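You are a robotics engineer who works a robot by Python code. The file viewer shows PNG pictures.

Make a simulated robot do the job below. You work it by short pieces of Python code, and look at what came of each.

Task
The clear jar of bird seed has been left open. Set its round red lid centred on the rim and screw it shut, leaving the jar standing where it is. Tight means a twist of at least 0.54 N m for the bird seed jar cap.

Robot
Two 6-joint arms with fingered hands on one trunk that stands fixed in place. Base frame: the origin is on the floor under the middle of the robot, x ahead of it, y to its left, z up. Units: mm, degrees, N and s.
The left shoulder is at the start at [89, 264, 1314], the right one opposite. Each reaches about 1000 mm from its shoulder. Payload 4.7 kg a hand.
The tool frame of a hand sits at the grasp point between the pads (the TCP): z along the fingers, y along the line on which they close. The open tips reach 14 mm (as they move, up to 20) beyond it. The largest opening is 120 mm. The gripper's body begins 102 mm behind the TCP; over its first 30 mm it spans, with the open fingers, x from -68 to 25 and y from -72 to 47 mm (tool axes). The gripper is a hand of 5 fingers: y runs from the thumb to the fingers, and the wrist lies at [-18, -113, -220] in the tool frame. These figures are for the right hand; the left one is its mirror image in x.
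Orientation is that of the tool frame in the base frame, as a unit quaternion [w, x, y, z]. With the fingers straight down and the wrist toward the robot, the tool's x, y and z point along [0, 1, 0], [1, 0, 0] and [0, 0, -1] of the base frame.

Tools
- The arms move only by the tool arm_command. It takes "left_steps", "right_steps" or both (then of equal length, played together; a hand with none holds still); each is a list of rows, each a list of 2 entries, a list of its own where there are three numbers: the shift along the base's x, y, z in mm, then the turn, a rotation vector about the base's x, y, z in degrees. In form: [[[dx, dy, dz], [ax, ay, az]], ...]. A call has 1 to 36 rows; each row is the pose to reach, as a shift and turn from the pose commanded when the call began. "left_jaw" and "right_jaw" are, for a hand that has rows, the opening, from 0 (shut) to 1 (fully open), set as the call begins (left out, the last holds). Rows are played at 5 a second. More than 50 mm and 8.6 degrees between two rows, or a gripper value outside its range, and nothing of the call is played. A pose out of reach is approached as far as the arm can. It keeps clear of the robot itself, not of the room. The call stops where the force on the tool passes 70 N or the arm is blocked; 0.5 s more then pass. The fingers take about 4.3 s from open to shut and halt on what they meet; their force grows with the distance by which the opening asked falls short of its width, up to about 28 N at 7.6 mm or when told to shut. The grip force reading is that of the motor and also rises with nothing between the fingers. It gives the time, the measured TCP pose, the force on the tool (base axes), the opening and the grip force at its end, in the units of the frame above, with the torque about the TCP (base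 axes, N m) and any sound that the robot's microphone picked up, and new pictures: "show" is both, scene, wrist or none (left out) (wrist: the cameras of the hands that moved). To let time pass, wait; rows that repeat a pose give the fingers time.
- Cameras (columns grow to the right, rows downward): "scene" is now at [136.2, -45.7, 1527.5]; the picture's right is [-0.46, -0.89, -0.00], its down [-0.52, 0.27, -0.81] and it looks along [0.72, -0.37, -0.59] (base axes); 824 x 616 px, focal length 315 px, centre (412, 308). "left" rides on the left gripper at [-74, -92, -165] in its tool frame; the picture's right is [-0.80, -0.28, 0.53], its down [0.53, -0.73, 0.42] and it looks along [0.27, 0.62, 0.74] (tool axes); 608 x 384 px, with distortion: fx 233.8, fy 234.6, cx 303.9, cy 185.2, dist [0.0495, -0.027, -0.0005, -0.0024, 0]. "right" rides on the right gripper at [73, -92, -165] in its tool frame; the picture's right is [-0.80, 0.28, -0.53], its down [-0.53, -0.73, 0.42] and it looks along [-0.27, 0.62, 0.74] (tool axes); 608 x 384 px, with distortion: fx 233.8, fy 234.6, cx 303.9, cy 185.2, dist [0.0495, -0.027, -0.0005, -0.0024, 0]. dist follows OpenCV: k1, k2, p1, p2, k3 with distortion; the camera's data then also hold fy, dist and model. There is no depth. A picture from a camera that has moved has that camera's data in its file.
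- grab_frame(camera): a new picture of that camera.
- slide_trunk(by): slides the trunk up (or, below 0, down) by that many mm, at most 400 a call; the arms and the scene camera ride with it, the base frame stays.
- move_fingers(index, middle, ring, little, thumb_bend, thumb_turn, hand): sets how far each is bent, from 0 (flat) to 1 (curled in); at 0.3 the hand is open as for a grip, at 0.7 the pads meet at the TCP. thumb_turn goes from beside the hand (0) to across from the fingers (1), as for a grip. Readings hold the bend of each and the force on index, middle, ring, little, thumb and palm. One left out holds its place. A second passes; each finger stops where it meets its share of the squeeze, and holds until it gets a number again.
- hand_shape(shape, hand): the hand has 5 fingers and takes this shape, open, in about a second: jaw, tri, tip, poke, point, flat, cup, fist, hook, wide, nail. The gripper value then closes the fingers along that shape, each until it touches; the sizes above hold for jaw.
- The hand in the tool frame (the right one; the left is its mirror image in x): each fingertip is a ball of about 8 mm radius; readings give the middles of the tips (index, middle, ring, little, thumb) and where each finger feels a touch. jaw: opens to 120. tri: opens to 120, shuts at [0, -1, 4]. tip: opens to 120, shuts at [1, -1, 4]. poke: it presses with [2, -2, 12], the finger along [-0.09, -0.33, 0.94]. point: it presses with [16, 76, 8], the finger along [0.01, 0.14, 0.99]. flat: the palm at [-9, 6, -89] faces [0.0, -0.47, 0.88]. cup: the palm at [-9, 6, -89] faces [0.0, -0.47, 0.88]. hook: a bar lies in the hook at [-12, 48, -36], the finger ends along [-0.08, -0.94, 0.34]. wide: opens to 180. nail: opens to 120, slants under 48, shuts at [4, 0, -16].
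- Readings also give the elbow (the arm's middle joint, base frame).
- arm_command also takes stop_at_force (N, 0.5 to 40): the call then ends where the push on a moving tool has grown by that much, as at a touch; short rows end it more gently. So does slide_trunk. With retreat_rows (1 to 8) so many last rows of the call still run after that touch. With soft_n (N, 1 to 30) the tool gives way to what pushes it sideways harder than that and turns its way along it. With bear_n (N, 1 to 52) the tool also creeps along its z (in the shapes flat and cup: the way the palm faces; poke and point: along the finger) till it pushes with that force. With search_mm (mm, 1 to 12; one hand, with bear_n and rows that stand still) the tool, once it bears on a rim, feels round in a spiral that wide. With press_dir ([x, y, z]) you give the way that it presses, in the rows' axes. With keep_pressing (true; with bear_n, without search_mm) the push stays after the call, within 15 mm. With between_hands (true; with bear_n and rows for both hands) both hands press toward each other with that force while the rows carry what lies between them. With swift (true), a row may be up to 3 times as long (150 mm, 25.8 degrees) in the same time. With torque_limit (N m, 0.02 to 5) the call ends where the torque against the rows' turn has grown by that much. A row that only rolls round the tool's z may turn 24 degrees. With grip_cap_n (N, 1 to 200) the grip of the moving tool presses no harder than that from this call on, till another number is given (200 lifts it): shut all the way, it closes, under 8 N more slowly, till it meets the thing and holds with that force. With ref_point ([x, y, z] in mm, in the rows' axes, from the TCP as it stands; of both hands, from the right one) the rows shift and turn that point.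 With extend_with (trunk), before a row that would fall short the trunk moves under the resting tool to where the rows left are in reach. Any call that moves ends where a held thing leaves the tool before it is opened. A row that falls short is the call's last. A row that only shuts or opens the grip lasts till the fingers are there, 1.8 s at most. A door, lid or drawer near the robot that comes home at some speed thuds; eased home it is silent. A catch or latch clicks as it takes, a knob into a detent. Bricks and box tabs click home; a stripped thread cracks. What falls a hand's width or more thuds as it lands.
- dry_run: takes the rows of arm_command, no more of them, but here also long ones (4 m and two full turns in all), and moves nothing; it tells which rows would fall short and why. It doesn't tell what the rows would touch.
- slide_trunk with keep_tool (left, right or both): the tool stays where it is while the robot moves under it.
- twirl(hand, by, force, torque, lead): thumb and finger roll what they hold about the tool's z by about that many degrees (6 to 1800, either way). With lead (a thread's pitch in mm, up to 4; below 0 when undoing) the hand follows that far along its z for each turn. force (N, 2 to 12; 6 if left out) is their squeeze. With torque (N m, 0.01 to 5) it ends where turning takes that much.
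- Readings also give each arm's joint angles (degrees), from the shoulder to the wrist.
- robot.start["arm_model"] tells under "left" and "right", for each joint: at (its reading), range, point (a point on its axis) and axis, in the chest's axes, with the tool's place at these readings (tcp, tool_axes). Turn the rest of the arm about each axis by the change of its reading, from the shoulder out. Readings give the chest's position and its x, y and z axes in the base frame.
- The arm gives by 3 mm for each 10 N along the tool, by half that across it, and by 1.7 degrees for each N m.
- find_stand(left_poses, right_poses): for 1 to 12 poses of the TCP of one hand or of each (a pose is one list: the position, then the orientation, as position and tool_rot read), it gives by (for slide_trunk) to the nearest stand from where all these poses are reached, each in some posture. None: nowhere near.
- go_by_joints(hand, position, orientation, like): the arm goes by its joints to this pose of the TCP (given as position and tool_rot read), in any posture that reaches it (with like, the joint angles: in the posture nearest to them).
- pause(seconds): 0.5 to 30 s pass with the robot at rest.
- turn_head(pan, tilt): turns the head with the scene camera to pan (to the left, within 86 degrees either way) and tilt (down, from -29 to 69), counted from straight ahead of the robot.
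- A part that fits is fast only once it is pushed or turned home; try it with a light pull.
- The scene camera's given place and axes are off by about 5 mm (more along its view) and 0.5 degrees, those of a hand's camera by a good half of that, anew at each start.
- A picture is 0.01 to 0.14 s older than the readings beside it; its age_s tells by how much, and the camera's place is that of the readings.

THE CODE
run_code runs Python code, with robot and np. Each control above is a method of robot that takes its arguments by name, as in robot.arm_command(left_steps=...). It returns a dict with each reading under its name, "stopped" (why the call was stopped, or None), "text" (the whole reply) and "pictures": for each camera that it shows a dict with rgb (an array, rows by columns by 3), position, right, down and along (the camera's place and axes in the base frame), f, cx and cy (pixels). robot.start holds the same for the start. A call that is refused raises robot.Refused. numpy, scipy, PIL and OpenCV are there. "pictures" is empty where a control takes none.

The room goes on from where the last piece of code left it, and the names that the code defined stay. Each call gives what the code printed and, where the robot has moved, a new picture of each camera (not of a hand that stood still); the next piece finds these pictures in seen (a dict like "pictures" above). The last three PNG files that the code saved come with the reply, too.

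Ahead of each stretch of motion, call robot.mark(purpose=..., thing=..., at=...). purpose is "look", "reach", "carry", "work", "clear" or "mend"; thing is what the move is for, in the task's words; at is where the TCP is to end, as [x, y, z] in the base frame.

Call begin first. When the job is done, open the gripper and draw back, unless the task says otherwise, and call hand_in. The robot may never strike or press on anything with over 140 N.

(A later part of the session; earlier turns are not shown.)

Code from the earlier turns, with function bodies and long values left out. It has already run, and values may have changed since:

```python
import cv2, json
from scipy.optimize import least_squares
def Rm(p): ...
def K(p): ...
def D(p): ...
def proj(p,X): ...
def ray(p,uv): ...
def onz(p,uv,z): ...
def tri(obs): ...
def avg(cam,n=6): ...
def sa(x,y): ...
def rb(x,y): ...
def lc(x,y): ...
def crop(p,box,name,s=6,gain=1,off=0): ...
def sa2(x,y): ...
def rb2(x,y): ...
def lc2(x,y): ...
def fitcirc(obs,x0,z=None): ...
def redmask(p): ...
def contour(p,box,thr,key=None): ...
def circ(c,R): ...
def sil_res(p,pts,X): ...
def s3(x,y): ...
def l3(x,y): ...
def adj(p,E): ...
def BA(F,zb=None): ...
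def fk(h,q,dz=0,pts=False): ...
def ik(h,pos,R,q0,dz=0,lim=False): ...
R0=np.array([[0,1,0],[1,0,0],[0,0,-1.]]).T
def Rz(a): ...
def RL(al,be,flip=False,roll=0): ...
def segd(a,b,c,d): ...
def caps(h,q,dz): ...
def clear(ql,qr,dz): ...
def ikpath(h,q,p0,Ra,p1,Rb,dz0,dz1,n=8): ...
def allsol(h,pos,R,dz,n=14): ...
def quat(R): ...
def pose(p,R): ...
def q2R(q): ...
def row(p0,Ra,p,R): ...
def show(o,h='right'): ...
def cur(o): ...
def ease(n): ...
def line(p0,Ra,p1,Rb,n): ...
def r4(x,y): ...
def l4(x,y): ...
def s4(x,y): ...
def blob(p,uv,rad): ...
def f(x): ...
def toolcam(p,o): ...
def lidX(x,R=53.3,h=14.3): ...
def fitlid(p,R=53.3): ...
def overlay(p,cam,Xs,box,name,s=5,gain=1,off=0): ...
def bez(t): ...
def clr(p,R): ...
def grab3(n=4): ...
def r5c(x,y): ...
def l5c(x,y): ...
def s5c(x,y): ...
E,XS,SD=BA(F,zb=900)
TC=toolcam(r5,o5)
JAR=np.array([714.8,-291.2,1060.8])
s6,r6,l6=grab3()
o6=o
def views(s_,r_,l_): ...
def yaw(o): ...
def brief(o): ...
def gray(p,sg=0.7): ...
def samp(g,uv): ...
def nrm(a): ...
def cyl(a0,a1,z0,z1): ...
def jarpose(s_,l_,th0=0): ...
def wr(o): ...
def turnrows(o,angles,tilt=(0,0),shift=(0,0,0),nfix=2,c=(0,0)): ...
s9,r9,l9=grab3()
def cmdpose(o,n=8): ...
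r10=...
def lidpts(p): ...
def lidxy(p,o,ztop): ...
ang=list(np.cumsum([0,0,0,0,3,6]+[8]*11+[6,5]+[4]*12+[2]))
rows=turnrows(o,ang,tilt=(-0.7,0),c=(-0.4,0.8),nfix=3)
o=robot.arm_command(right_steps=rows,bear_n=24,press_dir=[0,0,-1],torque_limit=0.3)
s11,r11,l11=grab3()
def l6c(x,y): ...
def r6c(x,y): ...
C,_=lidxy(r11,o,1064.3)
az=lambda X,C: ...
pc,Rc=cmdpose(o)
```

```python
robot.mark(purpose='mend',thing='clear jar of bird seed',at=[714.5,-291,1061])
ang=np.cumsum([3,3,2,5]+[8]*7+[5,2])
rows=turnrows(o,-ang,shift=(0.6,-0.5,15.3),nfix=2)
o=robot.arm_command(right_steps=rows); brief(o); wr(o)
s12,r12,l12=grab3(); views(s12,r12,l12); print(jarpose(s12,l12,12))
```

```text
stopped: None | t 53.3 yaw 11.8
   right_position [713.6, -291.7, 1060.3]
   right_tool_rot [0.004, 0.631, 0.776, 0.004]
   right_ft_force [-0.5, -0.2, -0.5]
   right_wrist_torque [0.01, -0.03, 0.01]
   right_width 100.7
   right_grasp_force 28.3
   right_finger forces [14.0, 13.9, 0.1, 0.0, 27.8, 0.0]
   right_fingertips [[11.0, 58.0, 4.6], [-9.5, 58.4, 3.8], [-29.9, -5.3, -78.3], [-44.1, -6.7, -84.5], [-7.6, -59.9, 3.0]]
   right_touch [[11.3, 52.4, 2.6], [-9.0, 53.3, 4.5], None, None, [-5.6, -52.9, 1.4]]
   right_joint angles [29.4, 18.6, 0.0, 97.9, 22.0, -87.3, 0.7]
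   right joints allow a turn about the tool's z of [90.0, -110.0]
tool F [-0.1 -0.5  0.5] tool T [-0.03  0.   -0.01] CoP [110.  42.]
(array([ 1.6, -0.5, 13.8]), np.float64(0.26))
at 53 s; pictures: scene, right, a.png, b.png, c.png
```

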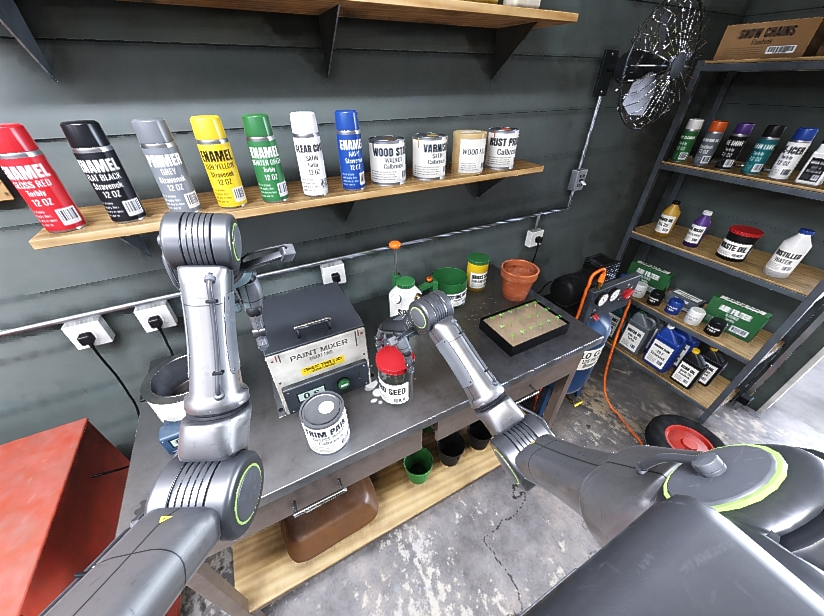

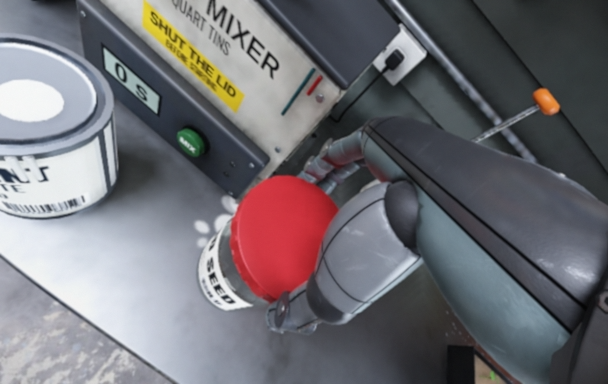

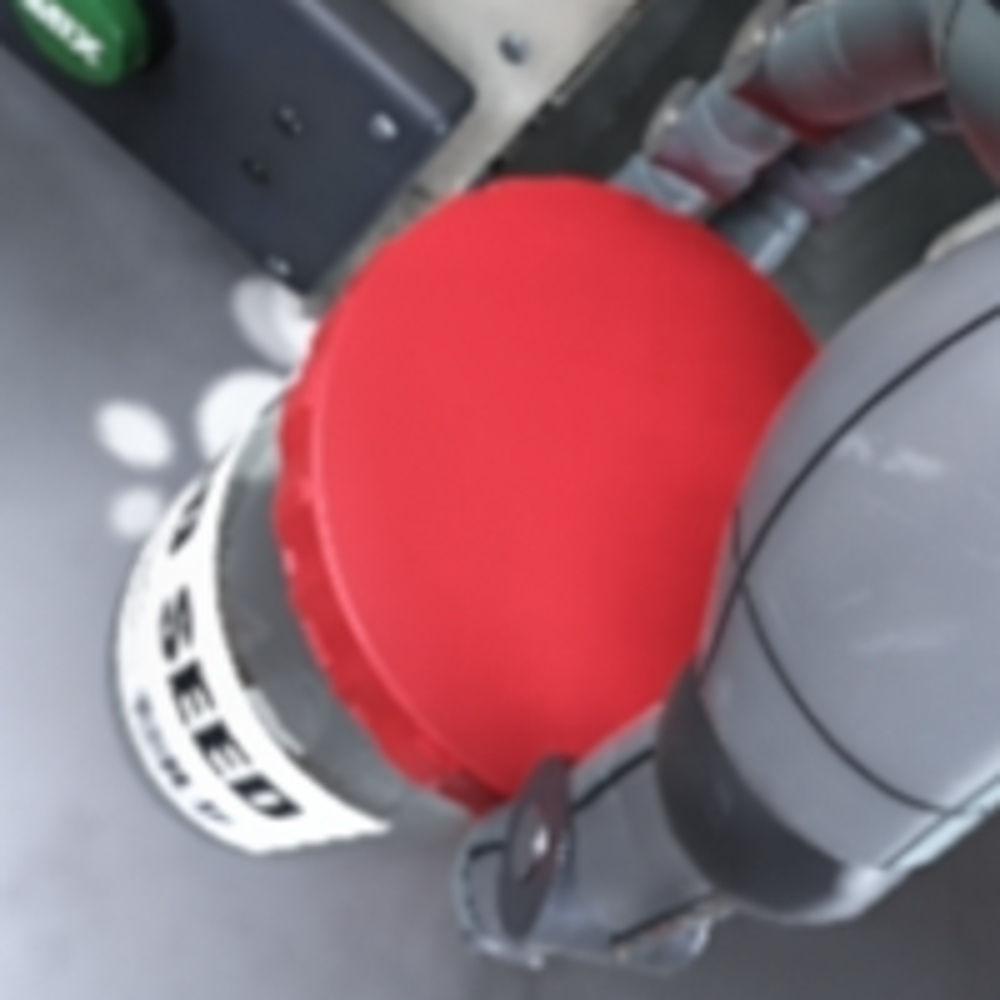

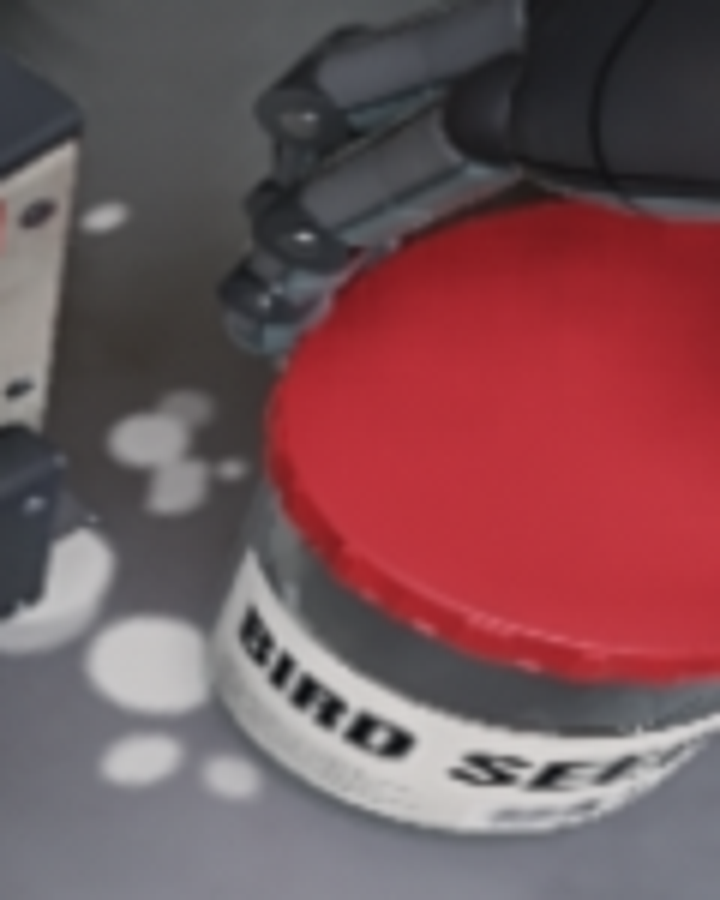

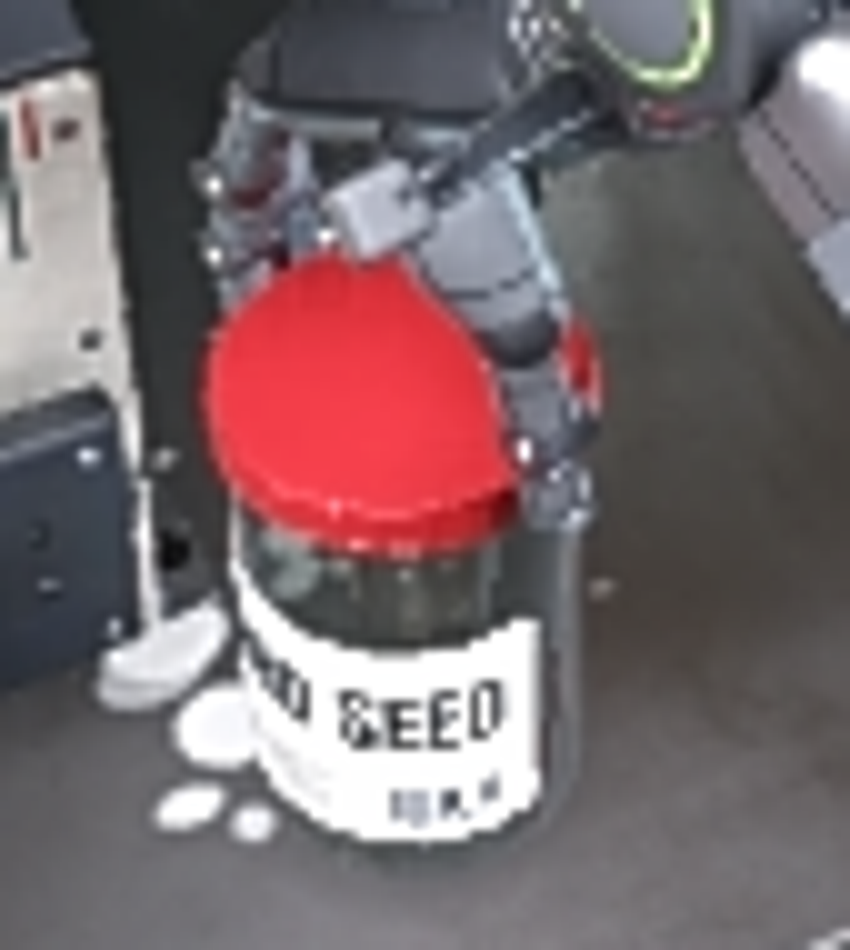

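```python
robot.mark(purpose='work',thing='round red lid',at=[714.3,-291.5,1057])
rows=turnrows(o,[0]*7,shift=(0.7,0,0),tilt=(-0.3,0))
o=robot.arm_command(right_steps=rows,bear_n=42,press_dir=[0,0,-1]); brief(o); wr(o)
s13,r13,l13=grab3(); print(jarpose(s13,l13,14))
if o['stopped'] is None and o['right_position'][2]>1054 and o['right_ft_force'][2]>35:
    rows=turnrows(o,[0,2,4,6,8,10,12,14])
    o=robot.arm_command(right_steps=rows,bear_n=42,press_dir=[0,0,-1],torque_limit=0.7); brief(o); wr(o)
    s13,r13,l13=grab3(); print(jarpose(s13,l13,14))
views(s13,r13,l13)
```

```text
stopped: None | t 55.0 yaw 12.2
   right_position [715.8, -290.2, 1056.0]
   right_tool_rot [0.013, 0.628, 0.778, 0.009]
   right_ft_force [-4.5, -2.8, 39.6]
   right_mean force [-2.97, -2.18, 31.81]
   right_wrist_torque [-0.17, 0.25, -0.03]
   right_width 97.3
   right_grasp_force 28.0
   right_finger forces [11.1, 12.1, 0.0, 0.0, 28.3, 0.1]
   right_fingertips [[11.5, 56.0, 4.5], [-10.0, 57.1, 3.2], [-29.9, -5.3, -78.3], [-44.1, -6.7, -84.5], [-7.0, -60.9, 3.1]]
   right_touch [[11.1, 50.6, 3.2], [-10.1, 51.3, 4.5], None, None, [-5.5, -54.6, -0.1]]
   right_joint angles [29.2, 18.2, 0.0, 96.1, 21.6, -84.7, -0.4]
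   right joints allow a turn about the tool's z of [100.0, -130.0]
tool F [ -1.8  -2.4 -31.9] tool T [ 0.28 -0.11  0.02] CoP [6. 5.]
(array([ 2.7, -0.2, 13.9]), np.float64(0.24))
stopped: None | t 58.1 yaw -0.5
   right_position [717.2, -287.6, 1051.8]
   right_tool_rot [0.018, 0.71, 0.704, 0.01]
   right_ft_force [-2.8, 0.3, 41.0]
   right_wrist_torque [-0.23, 0.12, 0.6]
   right_width 97.0
   right_grasp_force 28.2
   right_finger forces [10.8, 14.1, 0.0, 0.1, 27.5, 0.1]
   right_fingertips [[12.2, 55.9, 5.3], [-7.5, 57.3, 3.1], [-29.9, -5.3, -78.3], [-44.1, -6.7, -84.5], [-13.7, -59.1, 2.5]]
   right_touch [[12.0, 50.1, 4.9], [-7.9, 52.8, 3.0], None, None, [-11.7, -53.1, -1.0]]
   right_joint angles [28.7, 14.4, 0.0, 97.8, 9.9, -86.2, 10.0]
   right joints allow a turn about the tool's z of [90.0, -140.0]
tool F [ -0.2  -1.2 -41.1] tool T [ 0.11 -0.21 -0.61] CoP [ 7. -6.]
(array([ 4.2,  0.4, 10.3]), np.float64(0.21))
at 58 s; pictures: scene, right, a.png, b.png, c.png
```

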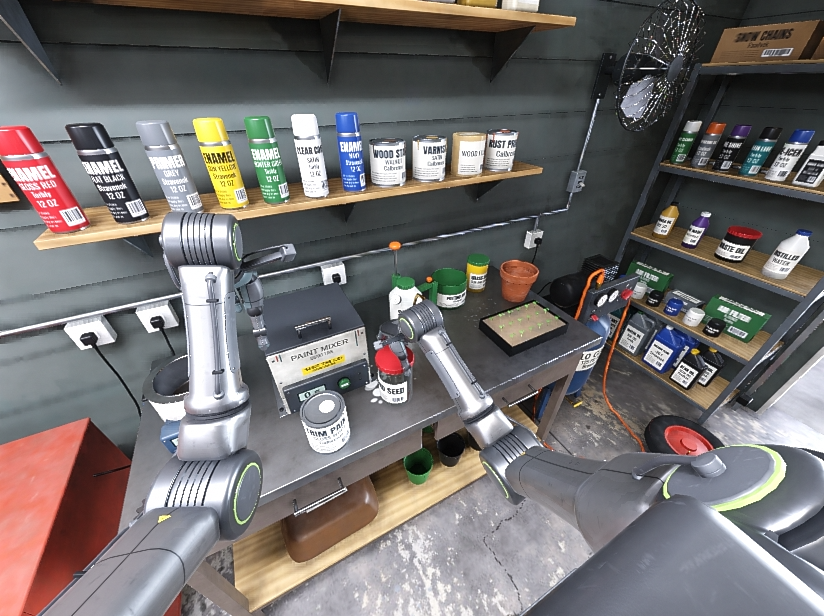

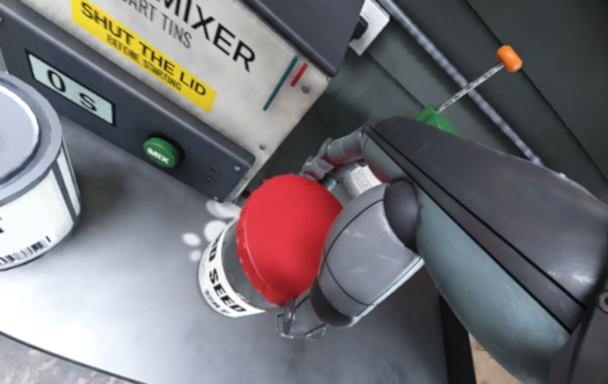

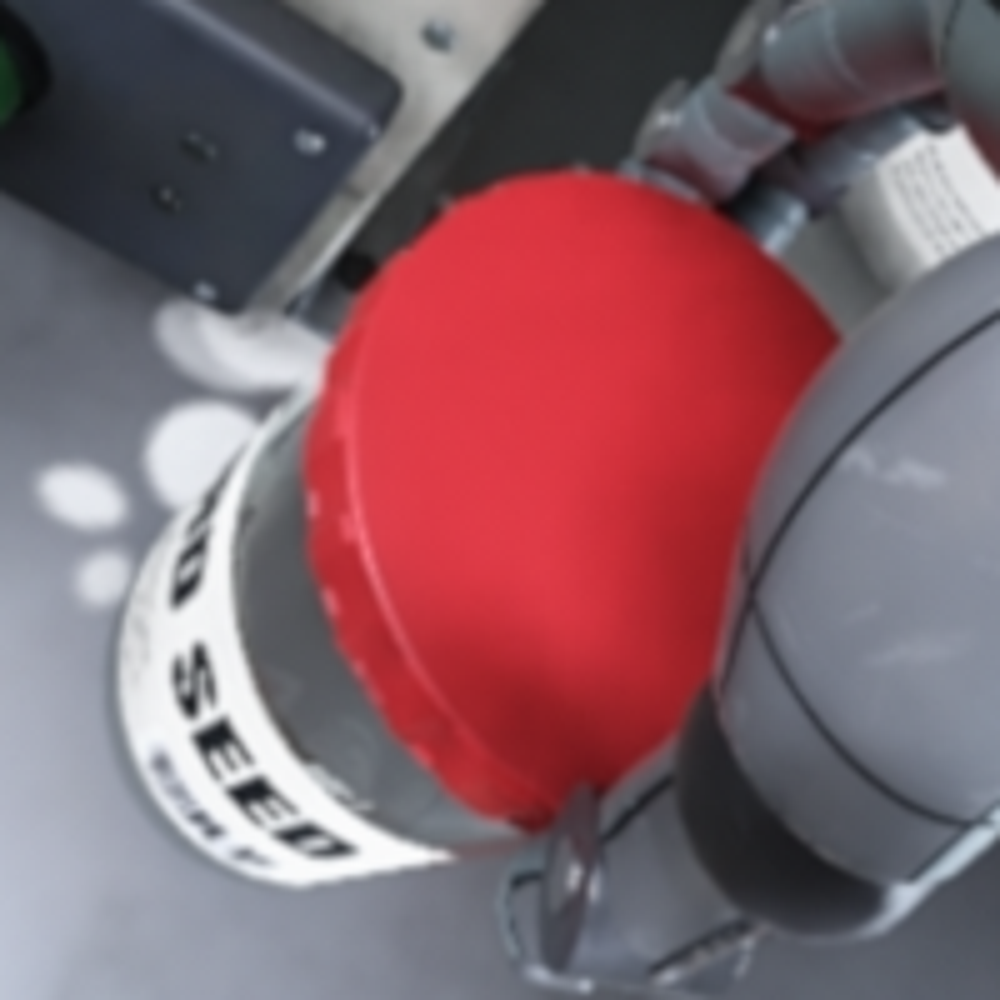

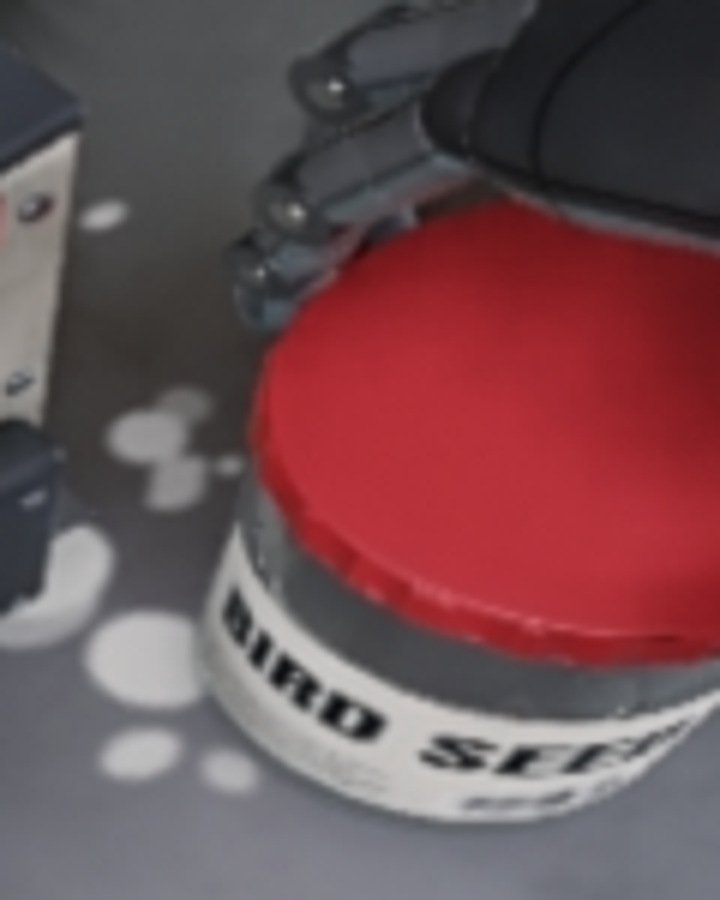

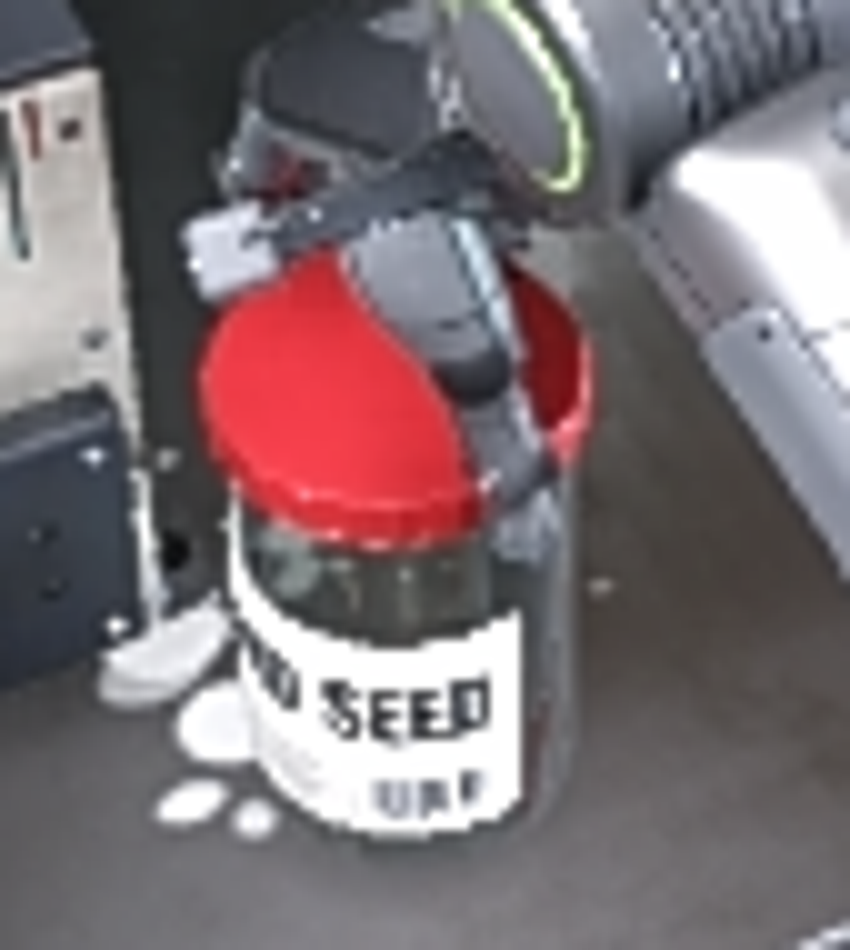

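```python
def fitlid3(p,o):
    pos,R=cur(o); a=np.asarray(p['rgb'],float); key=(a[...,0]-np.maximum(a[...,1],a[...,2]))/(a[...,0]+20)
    c=contour(p,(215,155,360,320),0.24,key)[::10]
    hand=np.array([(345,200),(325,212),(314,238),(305,262),(295,275),(280,282),(268,288),(266,300),(270,315),(400,330),(370,200)],np.float32)
    c=np.array([a for a in c if cv2.pointPolygonTest(hand,(float(a[0]),float(a[1])),True)<-2])
    def X(x): return (np.r_[circ(x,53.5),circ(x-[0,0,14.3],53.5)]-pos)@R
    oo=least_squares(lambda x:np.array(sil_res(TC,c,X(x))),pos+[0,0,4],diff_step=2e-4,loss='soft_l1',f_scale=.5)
    return oo.x.round(1),((oo.x-pos)@R).round(1),oo.fun.std().round(2),X(oo.x)
a=fitlid3(r13,o); print(a[:3]); print(fitlid3(r6,o6)[:3]); o13=o
overlay(r13,TC,[(a[3],(0,255,0)),(np.array([t for t in o['right_touch'] if t]),(255,255,0))],(215,150,365,345),'a.png',6)
print(cmdpose(o)[0])
```

```text
(array([ 716.7, -289.9, 1063.7]), array([ -2.4,  -0. , -11.9]), np.float64(1.04))
(array([ 715.2, -289.7, 1066.2]), array([-0.9,  1.2, -2.4]), np.float64(0.64))
[ 715.63196292 -291.42337123 1028.3772923 ]
at 58 s; pictures: scene, a.png
```

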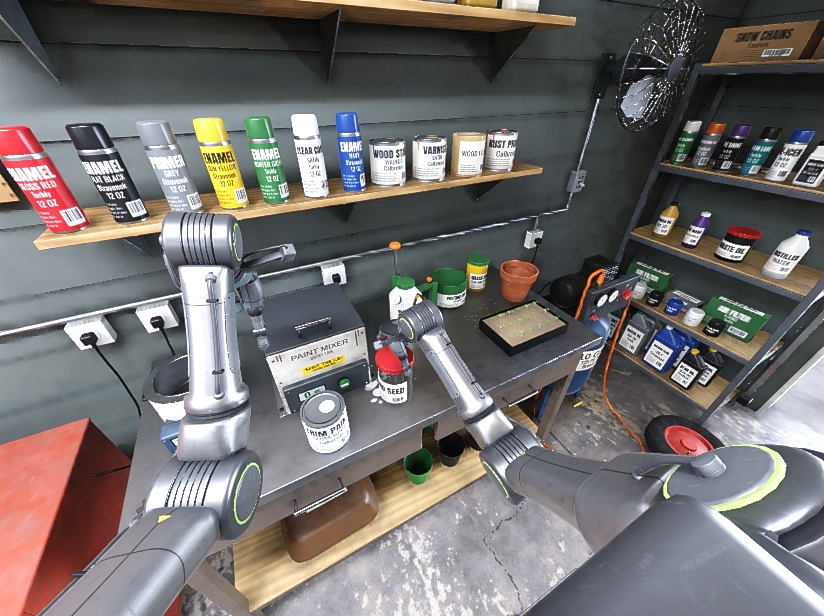

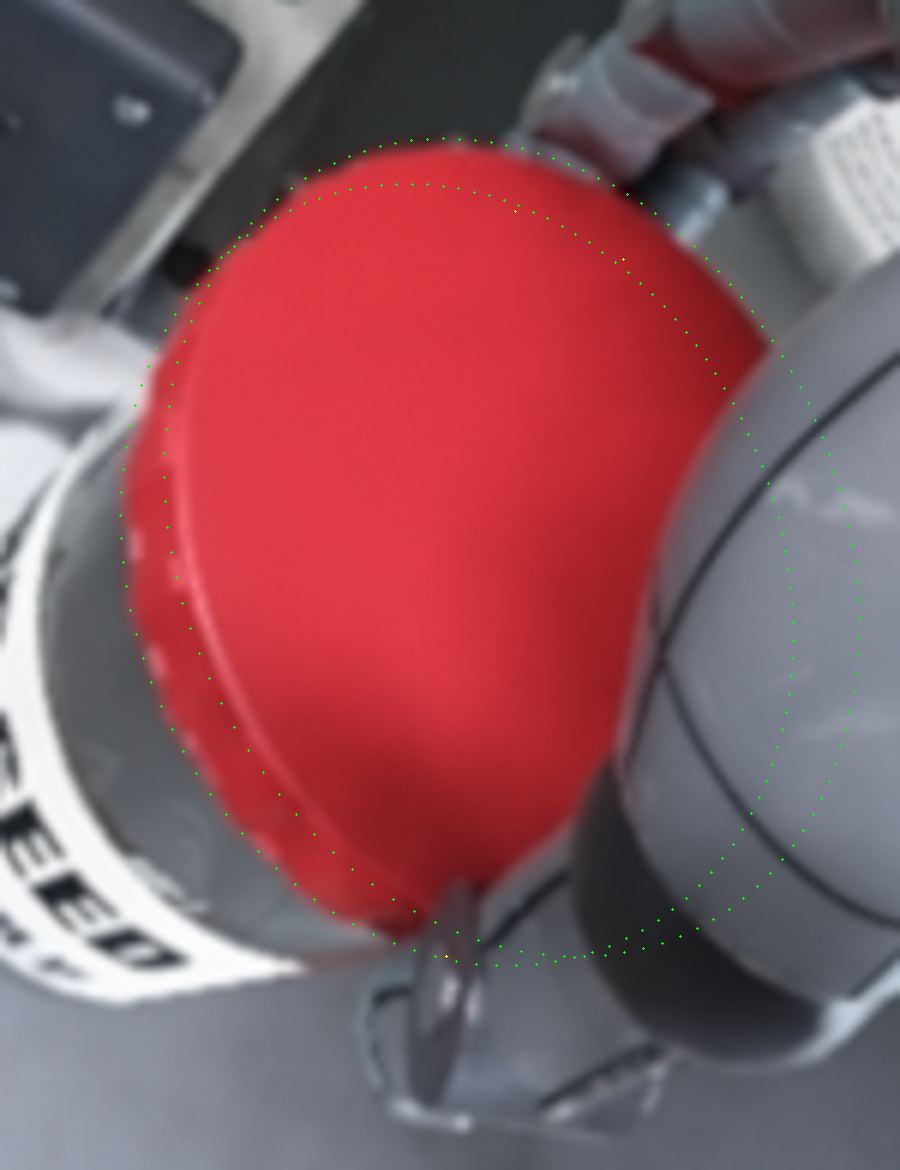

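```python
pc,Rc=cmdpose(o)
robot.mark(purpose='work',thing='round red lid',at=[717,-290.5,1062.5])
W=[(pc+[0,0,20],Rz(2)@Rc)]+[(np.array([pc[0]+.5,pc[1]+1.5,1053]),Rz(2.5)@Rc)]*3
tgt=np.array([717.3,-290.7,1062.5])
W+=[(np.array([717,-290.3,1057]),Rz(5)@R0),(tgt-[0,0,1],Rz(10)@R0),(tgt,Rz(12)@R0)]
o=robot.arm_command(right_steps=[row(pc,Rc,p,R) for p,R in W],right_jaw=0.95); brief(o)
s14,r14,l14=grab3(); print(jarpose(s14,l14,10)); print(fitlid3(r14,o)[:3],lidxy(r14,o,1064)); views(s14,r14,l14)
```

```text
stopped: None | t 60.5 yaw 11.7
   right_position [715.4, -291.8, 1063.4]
   right_tool_rot [0.0, 0.631, 0.775, -0.003]
   right_ft_force [-0.5, -0.3, 0.4]
   right_wrist_torque [0.0, 0.0, 0.01]
   right_width 112.2
   right_grasp_force 0.2
   right_finger forces [0.0, 0.0, 0.1, 0.0, 0.0, 0.1]
   right_fingertips [[11.4, 65.4, 5.8], [-9.8, 65.9, 5.4], [-30.1, -8.2, -66.4], [-43.1, -8.8, -73.6], [-0.5, -66.4, 3.6]]
   right_joint angles [30.3, 18.6, 0.0, 97.1, 21.8, -88.5, 0.9]
   right joints allow a turn about the tool's z of [90.0, -110.0]
(array([ 3.3, -7.7, 16.6]), np.float64(0.3))
(array([ 716.2, -298.8, 1065.1]), array([-7. , -0.7, -1.6]), np.float64(0.59)) (array([ 716.8, -298.7]), np.float64(0.67))
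at 61 s; pictures: scene, right, a.png, b.png, c.png
```

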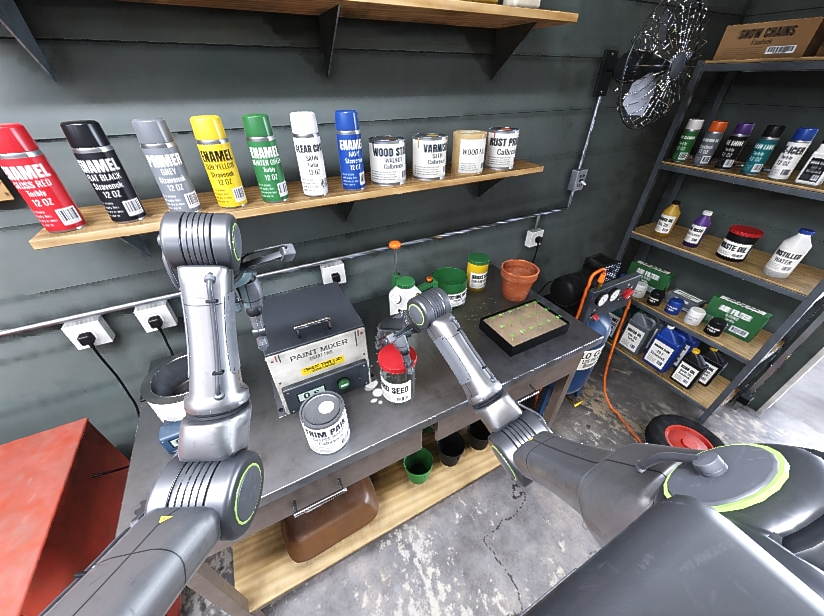

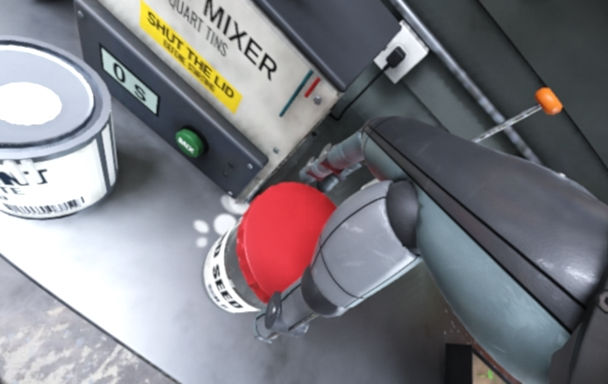

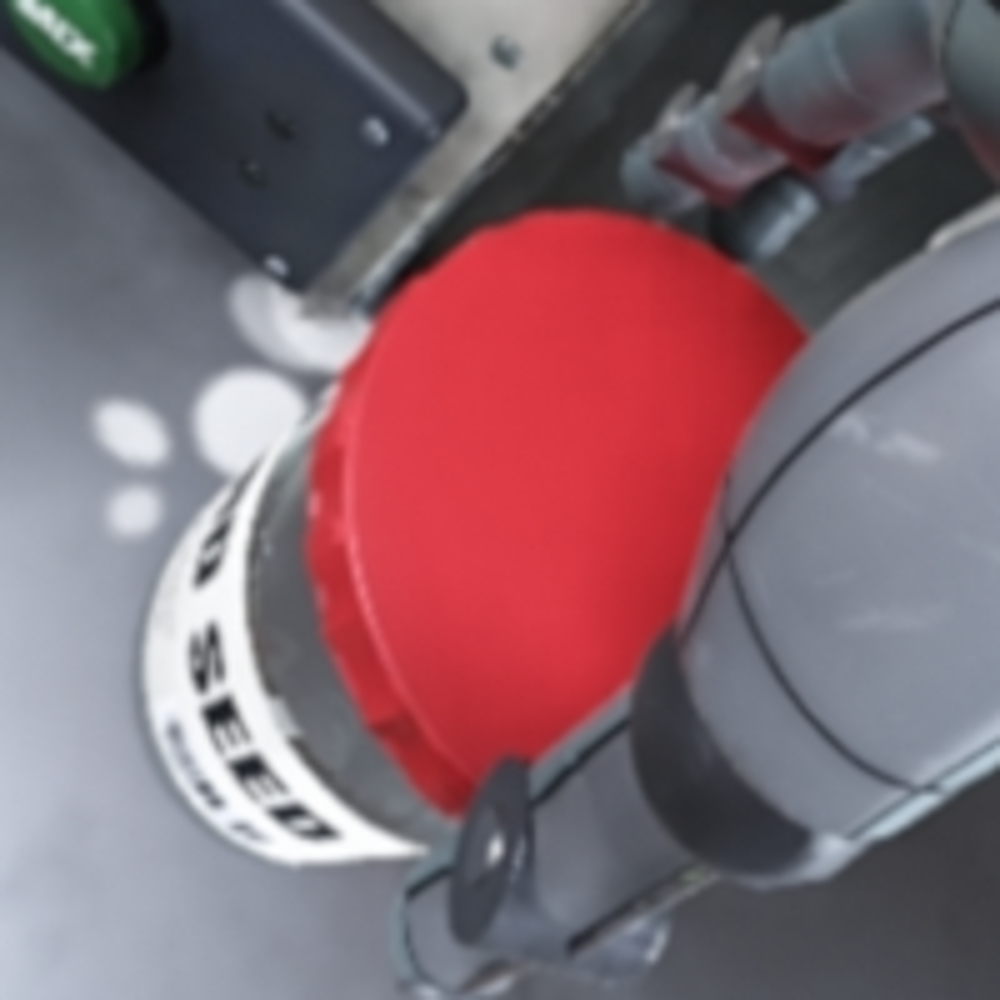

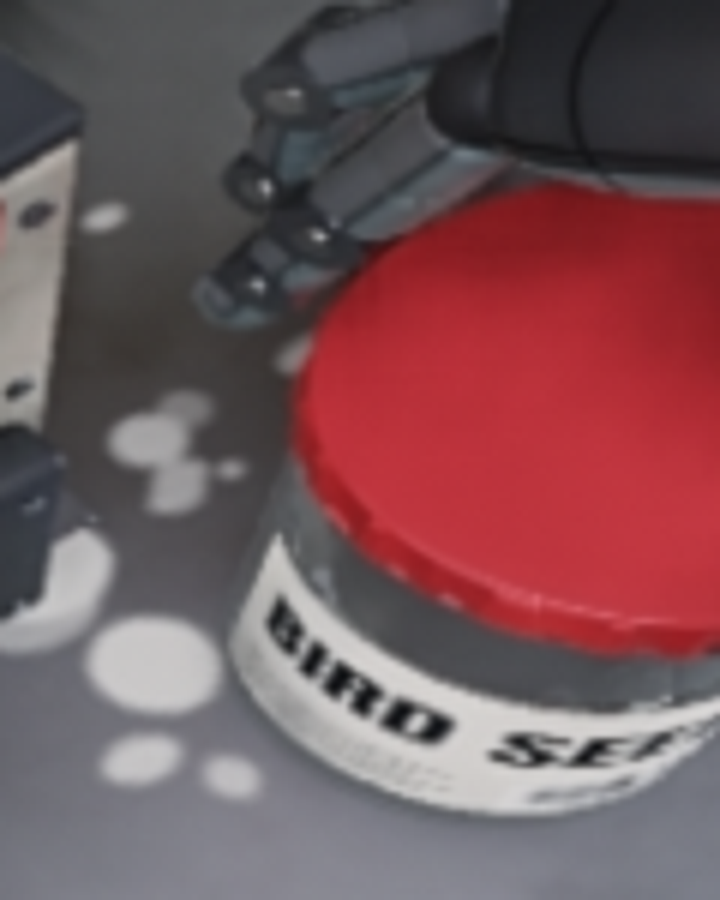

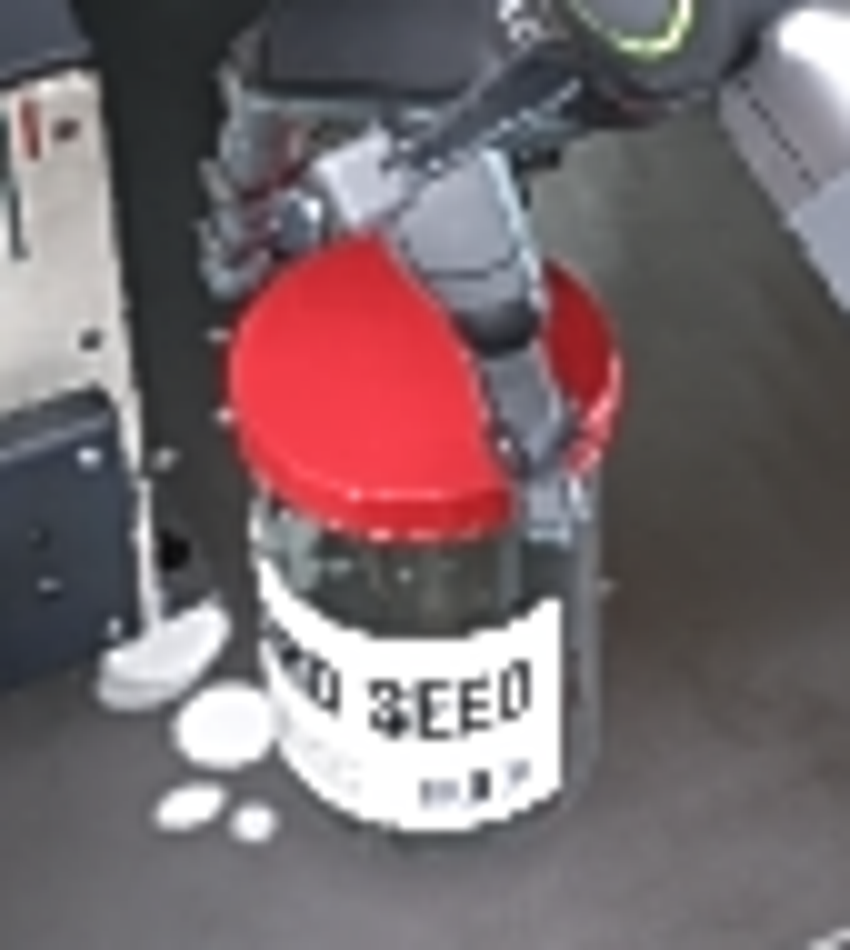

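```python
robot.mark(purpose='mend',thing='clear jar of bird seed',at=[713.5,-291,1063])
rows=[[[0.7,-5,-0.3],[0,0,0]],[[1.0,-7.3,-0.5],[0,0,0]]]
o=robot.arm_command(right_steps=rows); print(o['right_position'])
o=robot.arm_command(right_steps=[[[0,0,0],[0,0,0]]],right_jaw=0.0); brief(o)
if o['right_grasp_force']>20:
    o=robot.arm_command(right_steps=[[[-3*t,8*t,0],[0,0,0]] for t in ease(3)]); brief(o); wr(o)
s15,r15,l15=grab3(); print(jarpose(s15,l15,16)); print(fitlid3(r15,o)[:3]); print(cmdpose(o)[0])
```

```text
[716.8, -297.8, 1062.2]
stopped: None | t 62.9 yaw 11.7
   right_position [718.8, -299.1, 1062.1]
   right_tool_rot [0.0, 0.631, 0.775, -0.003]
   right_ft_force [-0.1, 0.3, -0.5]
   right_mean force [-0.04, 0.12, 0.06]
   right_wrist_torque [0.01, -0.04, -0.01]
   right_width 102.6
   right_grasp_force 27.7
   right_finger forces [13.0, 13.4, 0.1, 0.1, 26.3, 0.0]
   right_fingertips [[10.2, 58.2, 6.1], [-11.1, 58.4, 5.3], [-28.8, -7.9, -71.8], [-41.7, -9.7, -79.3], [0.1, -57.8, 4.3]]
   right_touch [[10.1, 52.6, 2.9], [-11.0, 53.8, 5.0], None, None, [-0.5, -52.0, 2.8]]
   right_joint angles [30.3, 19.4, 0.0, 96.4, 22.6, -87.7, 0.7]
   right joints allow a turn about the tool's z of [90.0, -110.0]
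stopped: None | t 63.9 yaw 11.6
   right_position [715.1, -291.9, 1061.5]
   right_tool_rot [0.002, 0.632, 0.775, -0.002]
   right_ft_force [1.0, -0.6, 2.8]
   right_wrist_torque [-0.01, -0.08, 0.01]
   right_width 102.6
   right_grasp_force 27.6
   right_finger forces [12.8, 13.5, 0.0, 0.0, 26.1, 0.0]
   right_fingertips [[10.2, 58.2, 6.1], [-9.6, 59.2, 5.8], [-30.2, -4.9, -77.7], [-43.9, -7.1, -83.8], [-1.2, -58.6, 4.3]]
   right_touch [[9.9, 53.3, 2.5], [-9.9, 54.2, 4.8], None, None, [-0.3, -52.2, 2.0]]
   right_joint angles [30.0, 18.5, 0.0, 97.3, 21.5, -88.3, 0.8]
   right joints allow a turn about the tool's z of [90.0, -110.0]
tool F [-0.8  0.9 -2.8] tool T [-0.08 -0.03 -0.01] CoP [-19.  20.]
(array([ 2.6, -1.6, 16.8]), np.float64(0.31))
(array([ 716.4, -292.4, 1064.7]), array([-0.7,  1.2, -3.2]), np.float64(0.62))
[ 715.60557331 -289.8809757  1062.50399069]
at 64 s; pictures: scene, right
```

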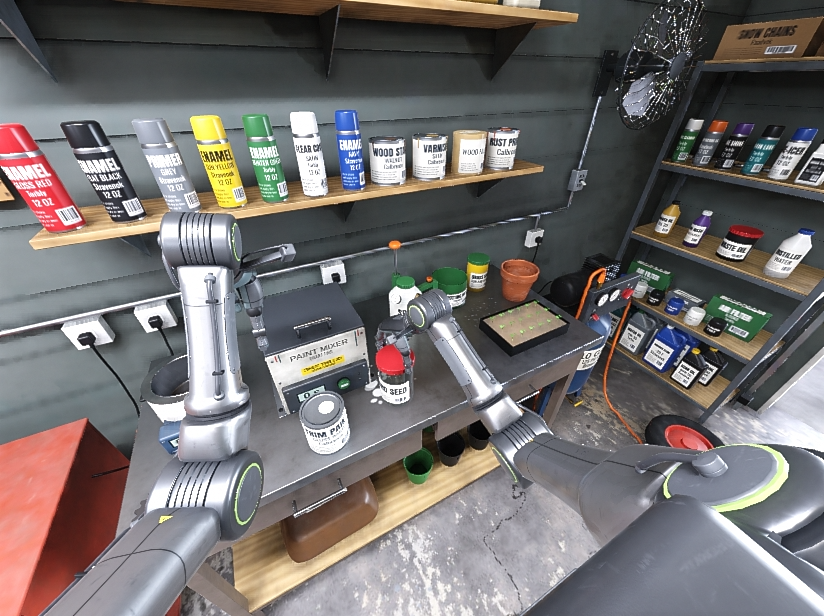

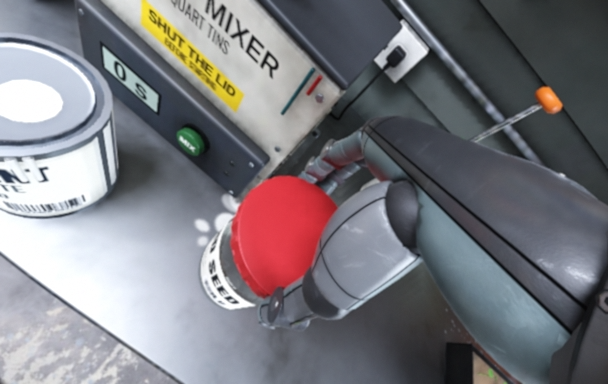

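```python
robot.mark(purpose='work',thing='round red lid',at=[715,-291.5,1057])
rows=turnrows(o,[0,0,0,0,0,0,2,6,11,16,20,23],shift=(-1.5,-2.5,0),nfix=6,c=(-2,0.5))
oT=robot.arm_command(right_steps=rows,bear_n=44,press_dir=[0,0,-1],torque_limit=0.8)
if oT['stopped'] is None:
    up=oT['right_ft_force'][2]/1.75
    o=robot.arm_command(right_steps=[[[1.5*t,3.5*t,up*t],[0,0,0]] for t in (0.5,0.85,1)])
else: o=oT
brief(oT); wr(oT); brief(o); wr(o)
s16,r16,l16=grab3(); print(jarpose(s16,l16,12)); print(fitlid3(r16,o)[:3]); views(s16,r16,l16)
```

```text
stopped: None | t 67.6 yaw -9.7
   right_position [717.1, -288.9, 1049.7]
   right_tool_rot [0.01, 0.764, 0.645, 0.004]
   right_ft_force [1.0, 0.6, 39.4]
   right_wrist_torque [-0.19, 0.12, 0.66]
   right_width 98.7
   right_grasp_force 27.5
   right_finger forces [13.8, 13.4, 0.0, 0.0, 27.1, 0.0]
   right_fingertips [[13.2, 57.8, 5.0], [-9.0, 60.9, 3.2], [-30.2, -4.9, -77.7], [-44.0, -6.3, -83.5], [-12.5, -56.7, 2.1]]
   right_touch [[11.7, 53.1, 1.1], [-8.6, 54.6, 3.8], None, None, [-10.9, -50.9, -0.8]]
   right_joint angles [29.2, 12.1, 0.0, 97.6, 2.3, -88.9, 17.1]
   right joints allow a turn about the tool's z of [80.0, -140.0]
tool F [  0.5   1.7 -39.4] tool T [ 0.08 -0.19 -0.66] CoP [-7. -7.]
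stopped: None | t 68.7 yaw -11.1
   right_position [715.1, -289.5, 1052.1]
   right_tool_rot [0.005, 0.772, 0.635, -0.001]
   right_ft_force [0.1, -0.8, 3.8]
   right_wrist_torque [-0.07, -0.12, -0.04]
   right_width 100.1
   right_grasp_force 28.2
   right_finger forces [13.8, 12.7, 0.0, 0.0, 26.3, 0.0]
   right_fingertips [[11.1, 59.4, 5.8], [-10.9, 59.5, 3.7], [-30.2, -4.9, -77.7], [-44.0, -6.3, -83.5], [-6.1, -57.6, 2.7]]
   right_touch [[11.4, 53.7, 0.0], [-8.9, 55.4, 4.0], None, None, [-4.3, -52.5, -0.7]]
   right_joint angles [29.5, 11.7, 0.0, 98.8, 1.3, -91.3, 18.2]
   right joints allow a turn about the tool's z of [70.0, -150.0]
tool F [-0.8  0.3 -3.8] tool T [-0.13 -0.05  0.04] CoP [20. 10.]
(array([3.5, 0.5, 3. ]), np.float64(0.16))
(array([ 717. , -291.4, 1064.6]), array([ -1.6,   2.3, -12.4]), np.float64(0.55))
at 69 s; pictures: scene, right, a.png, b.png, c.png
```

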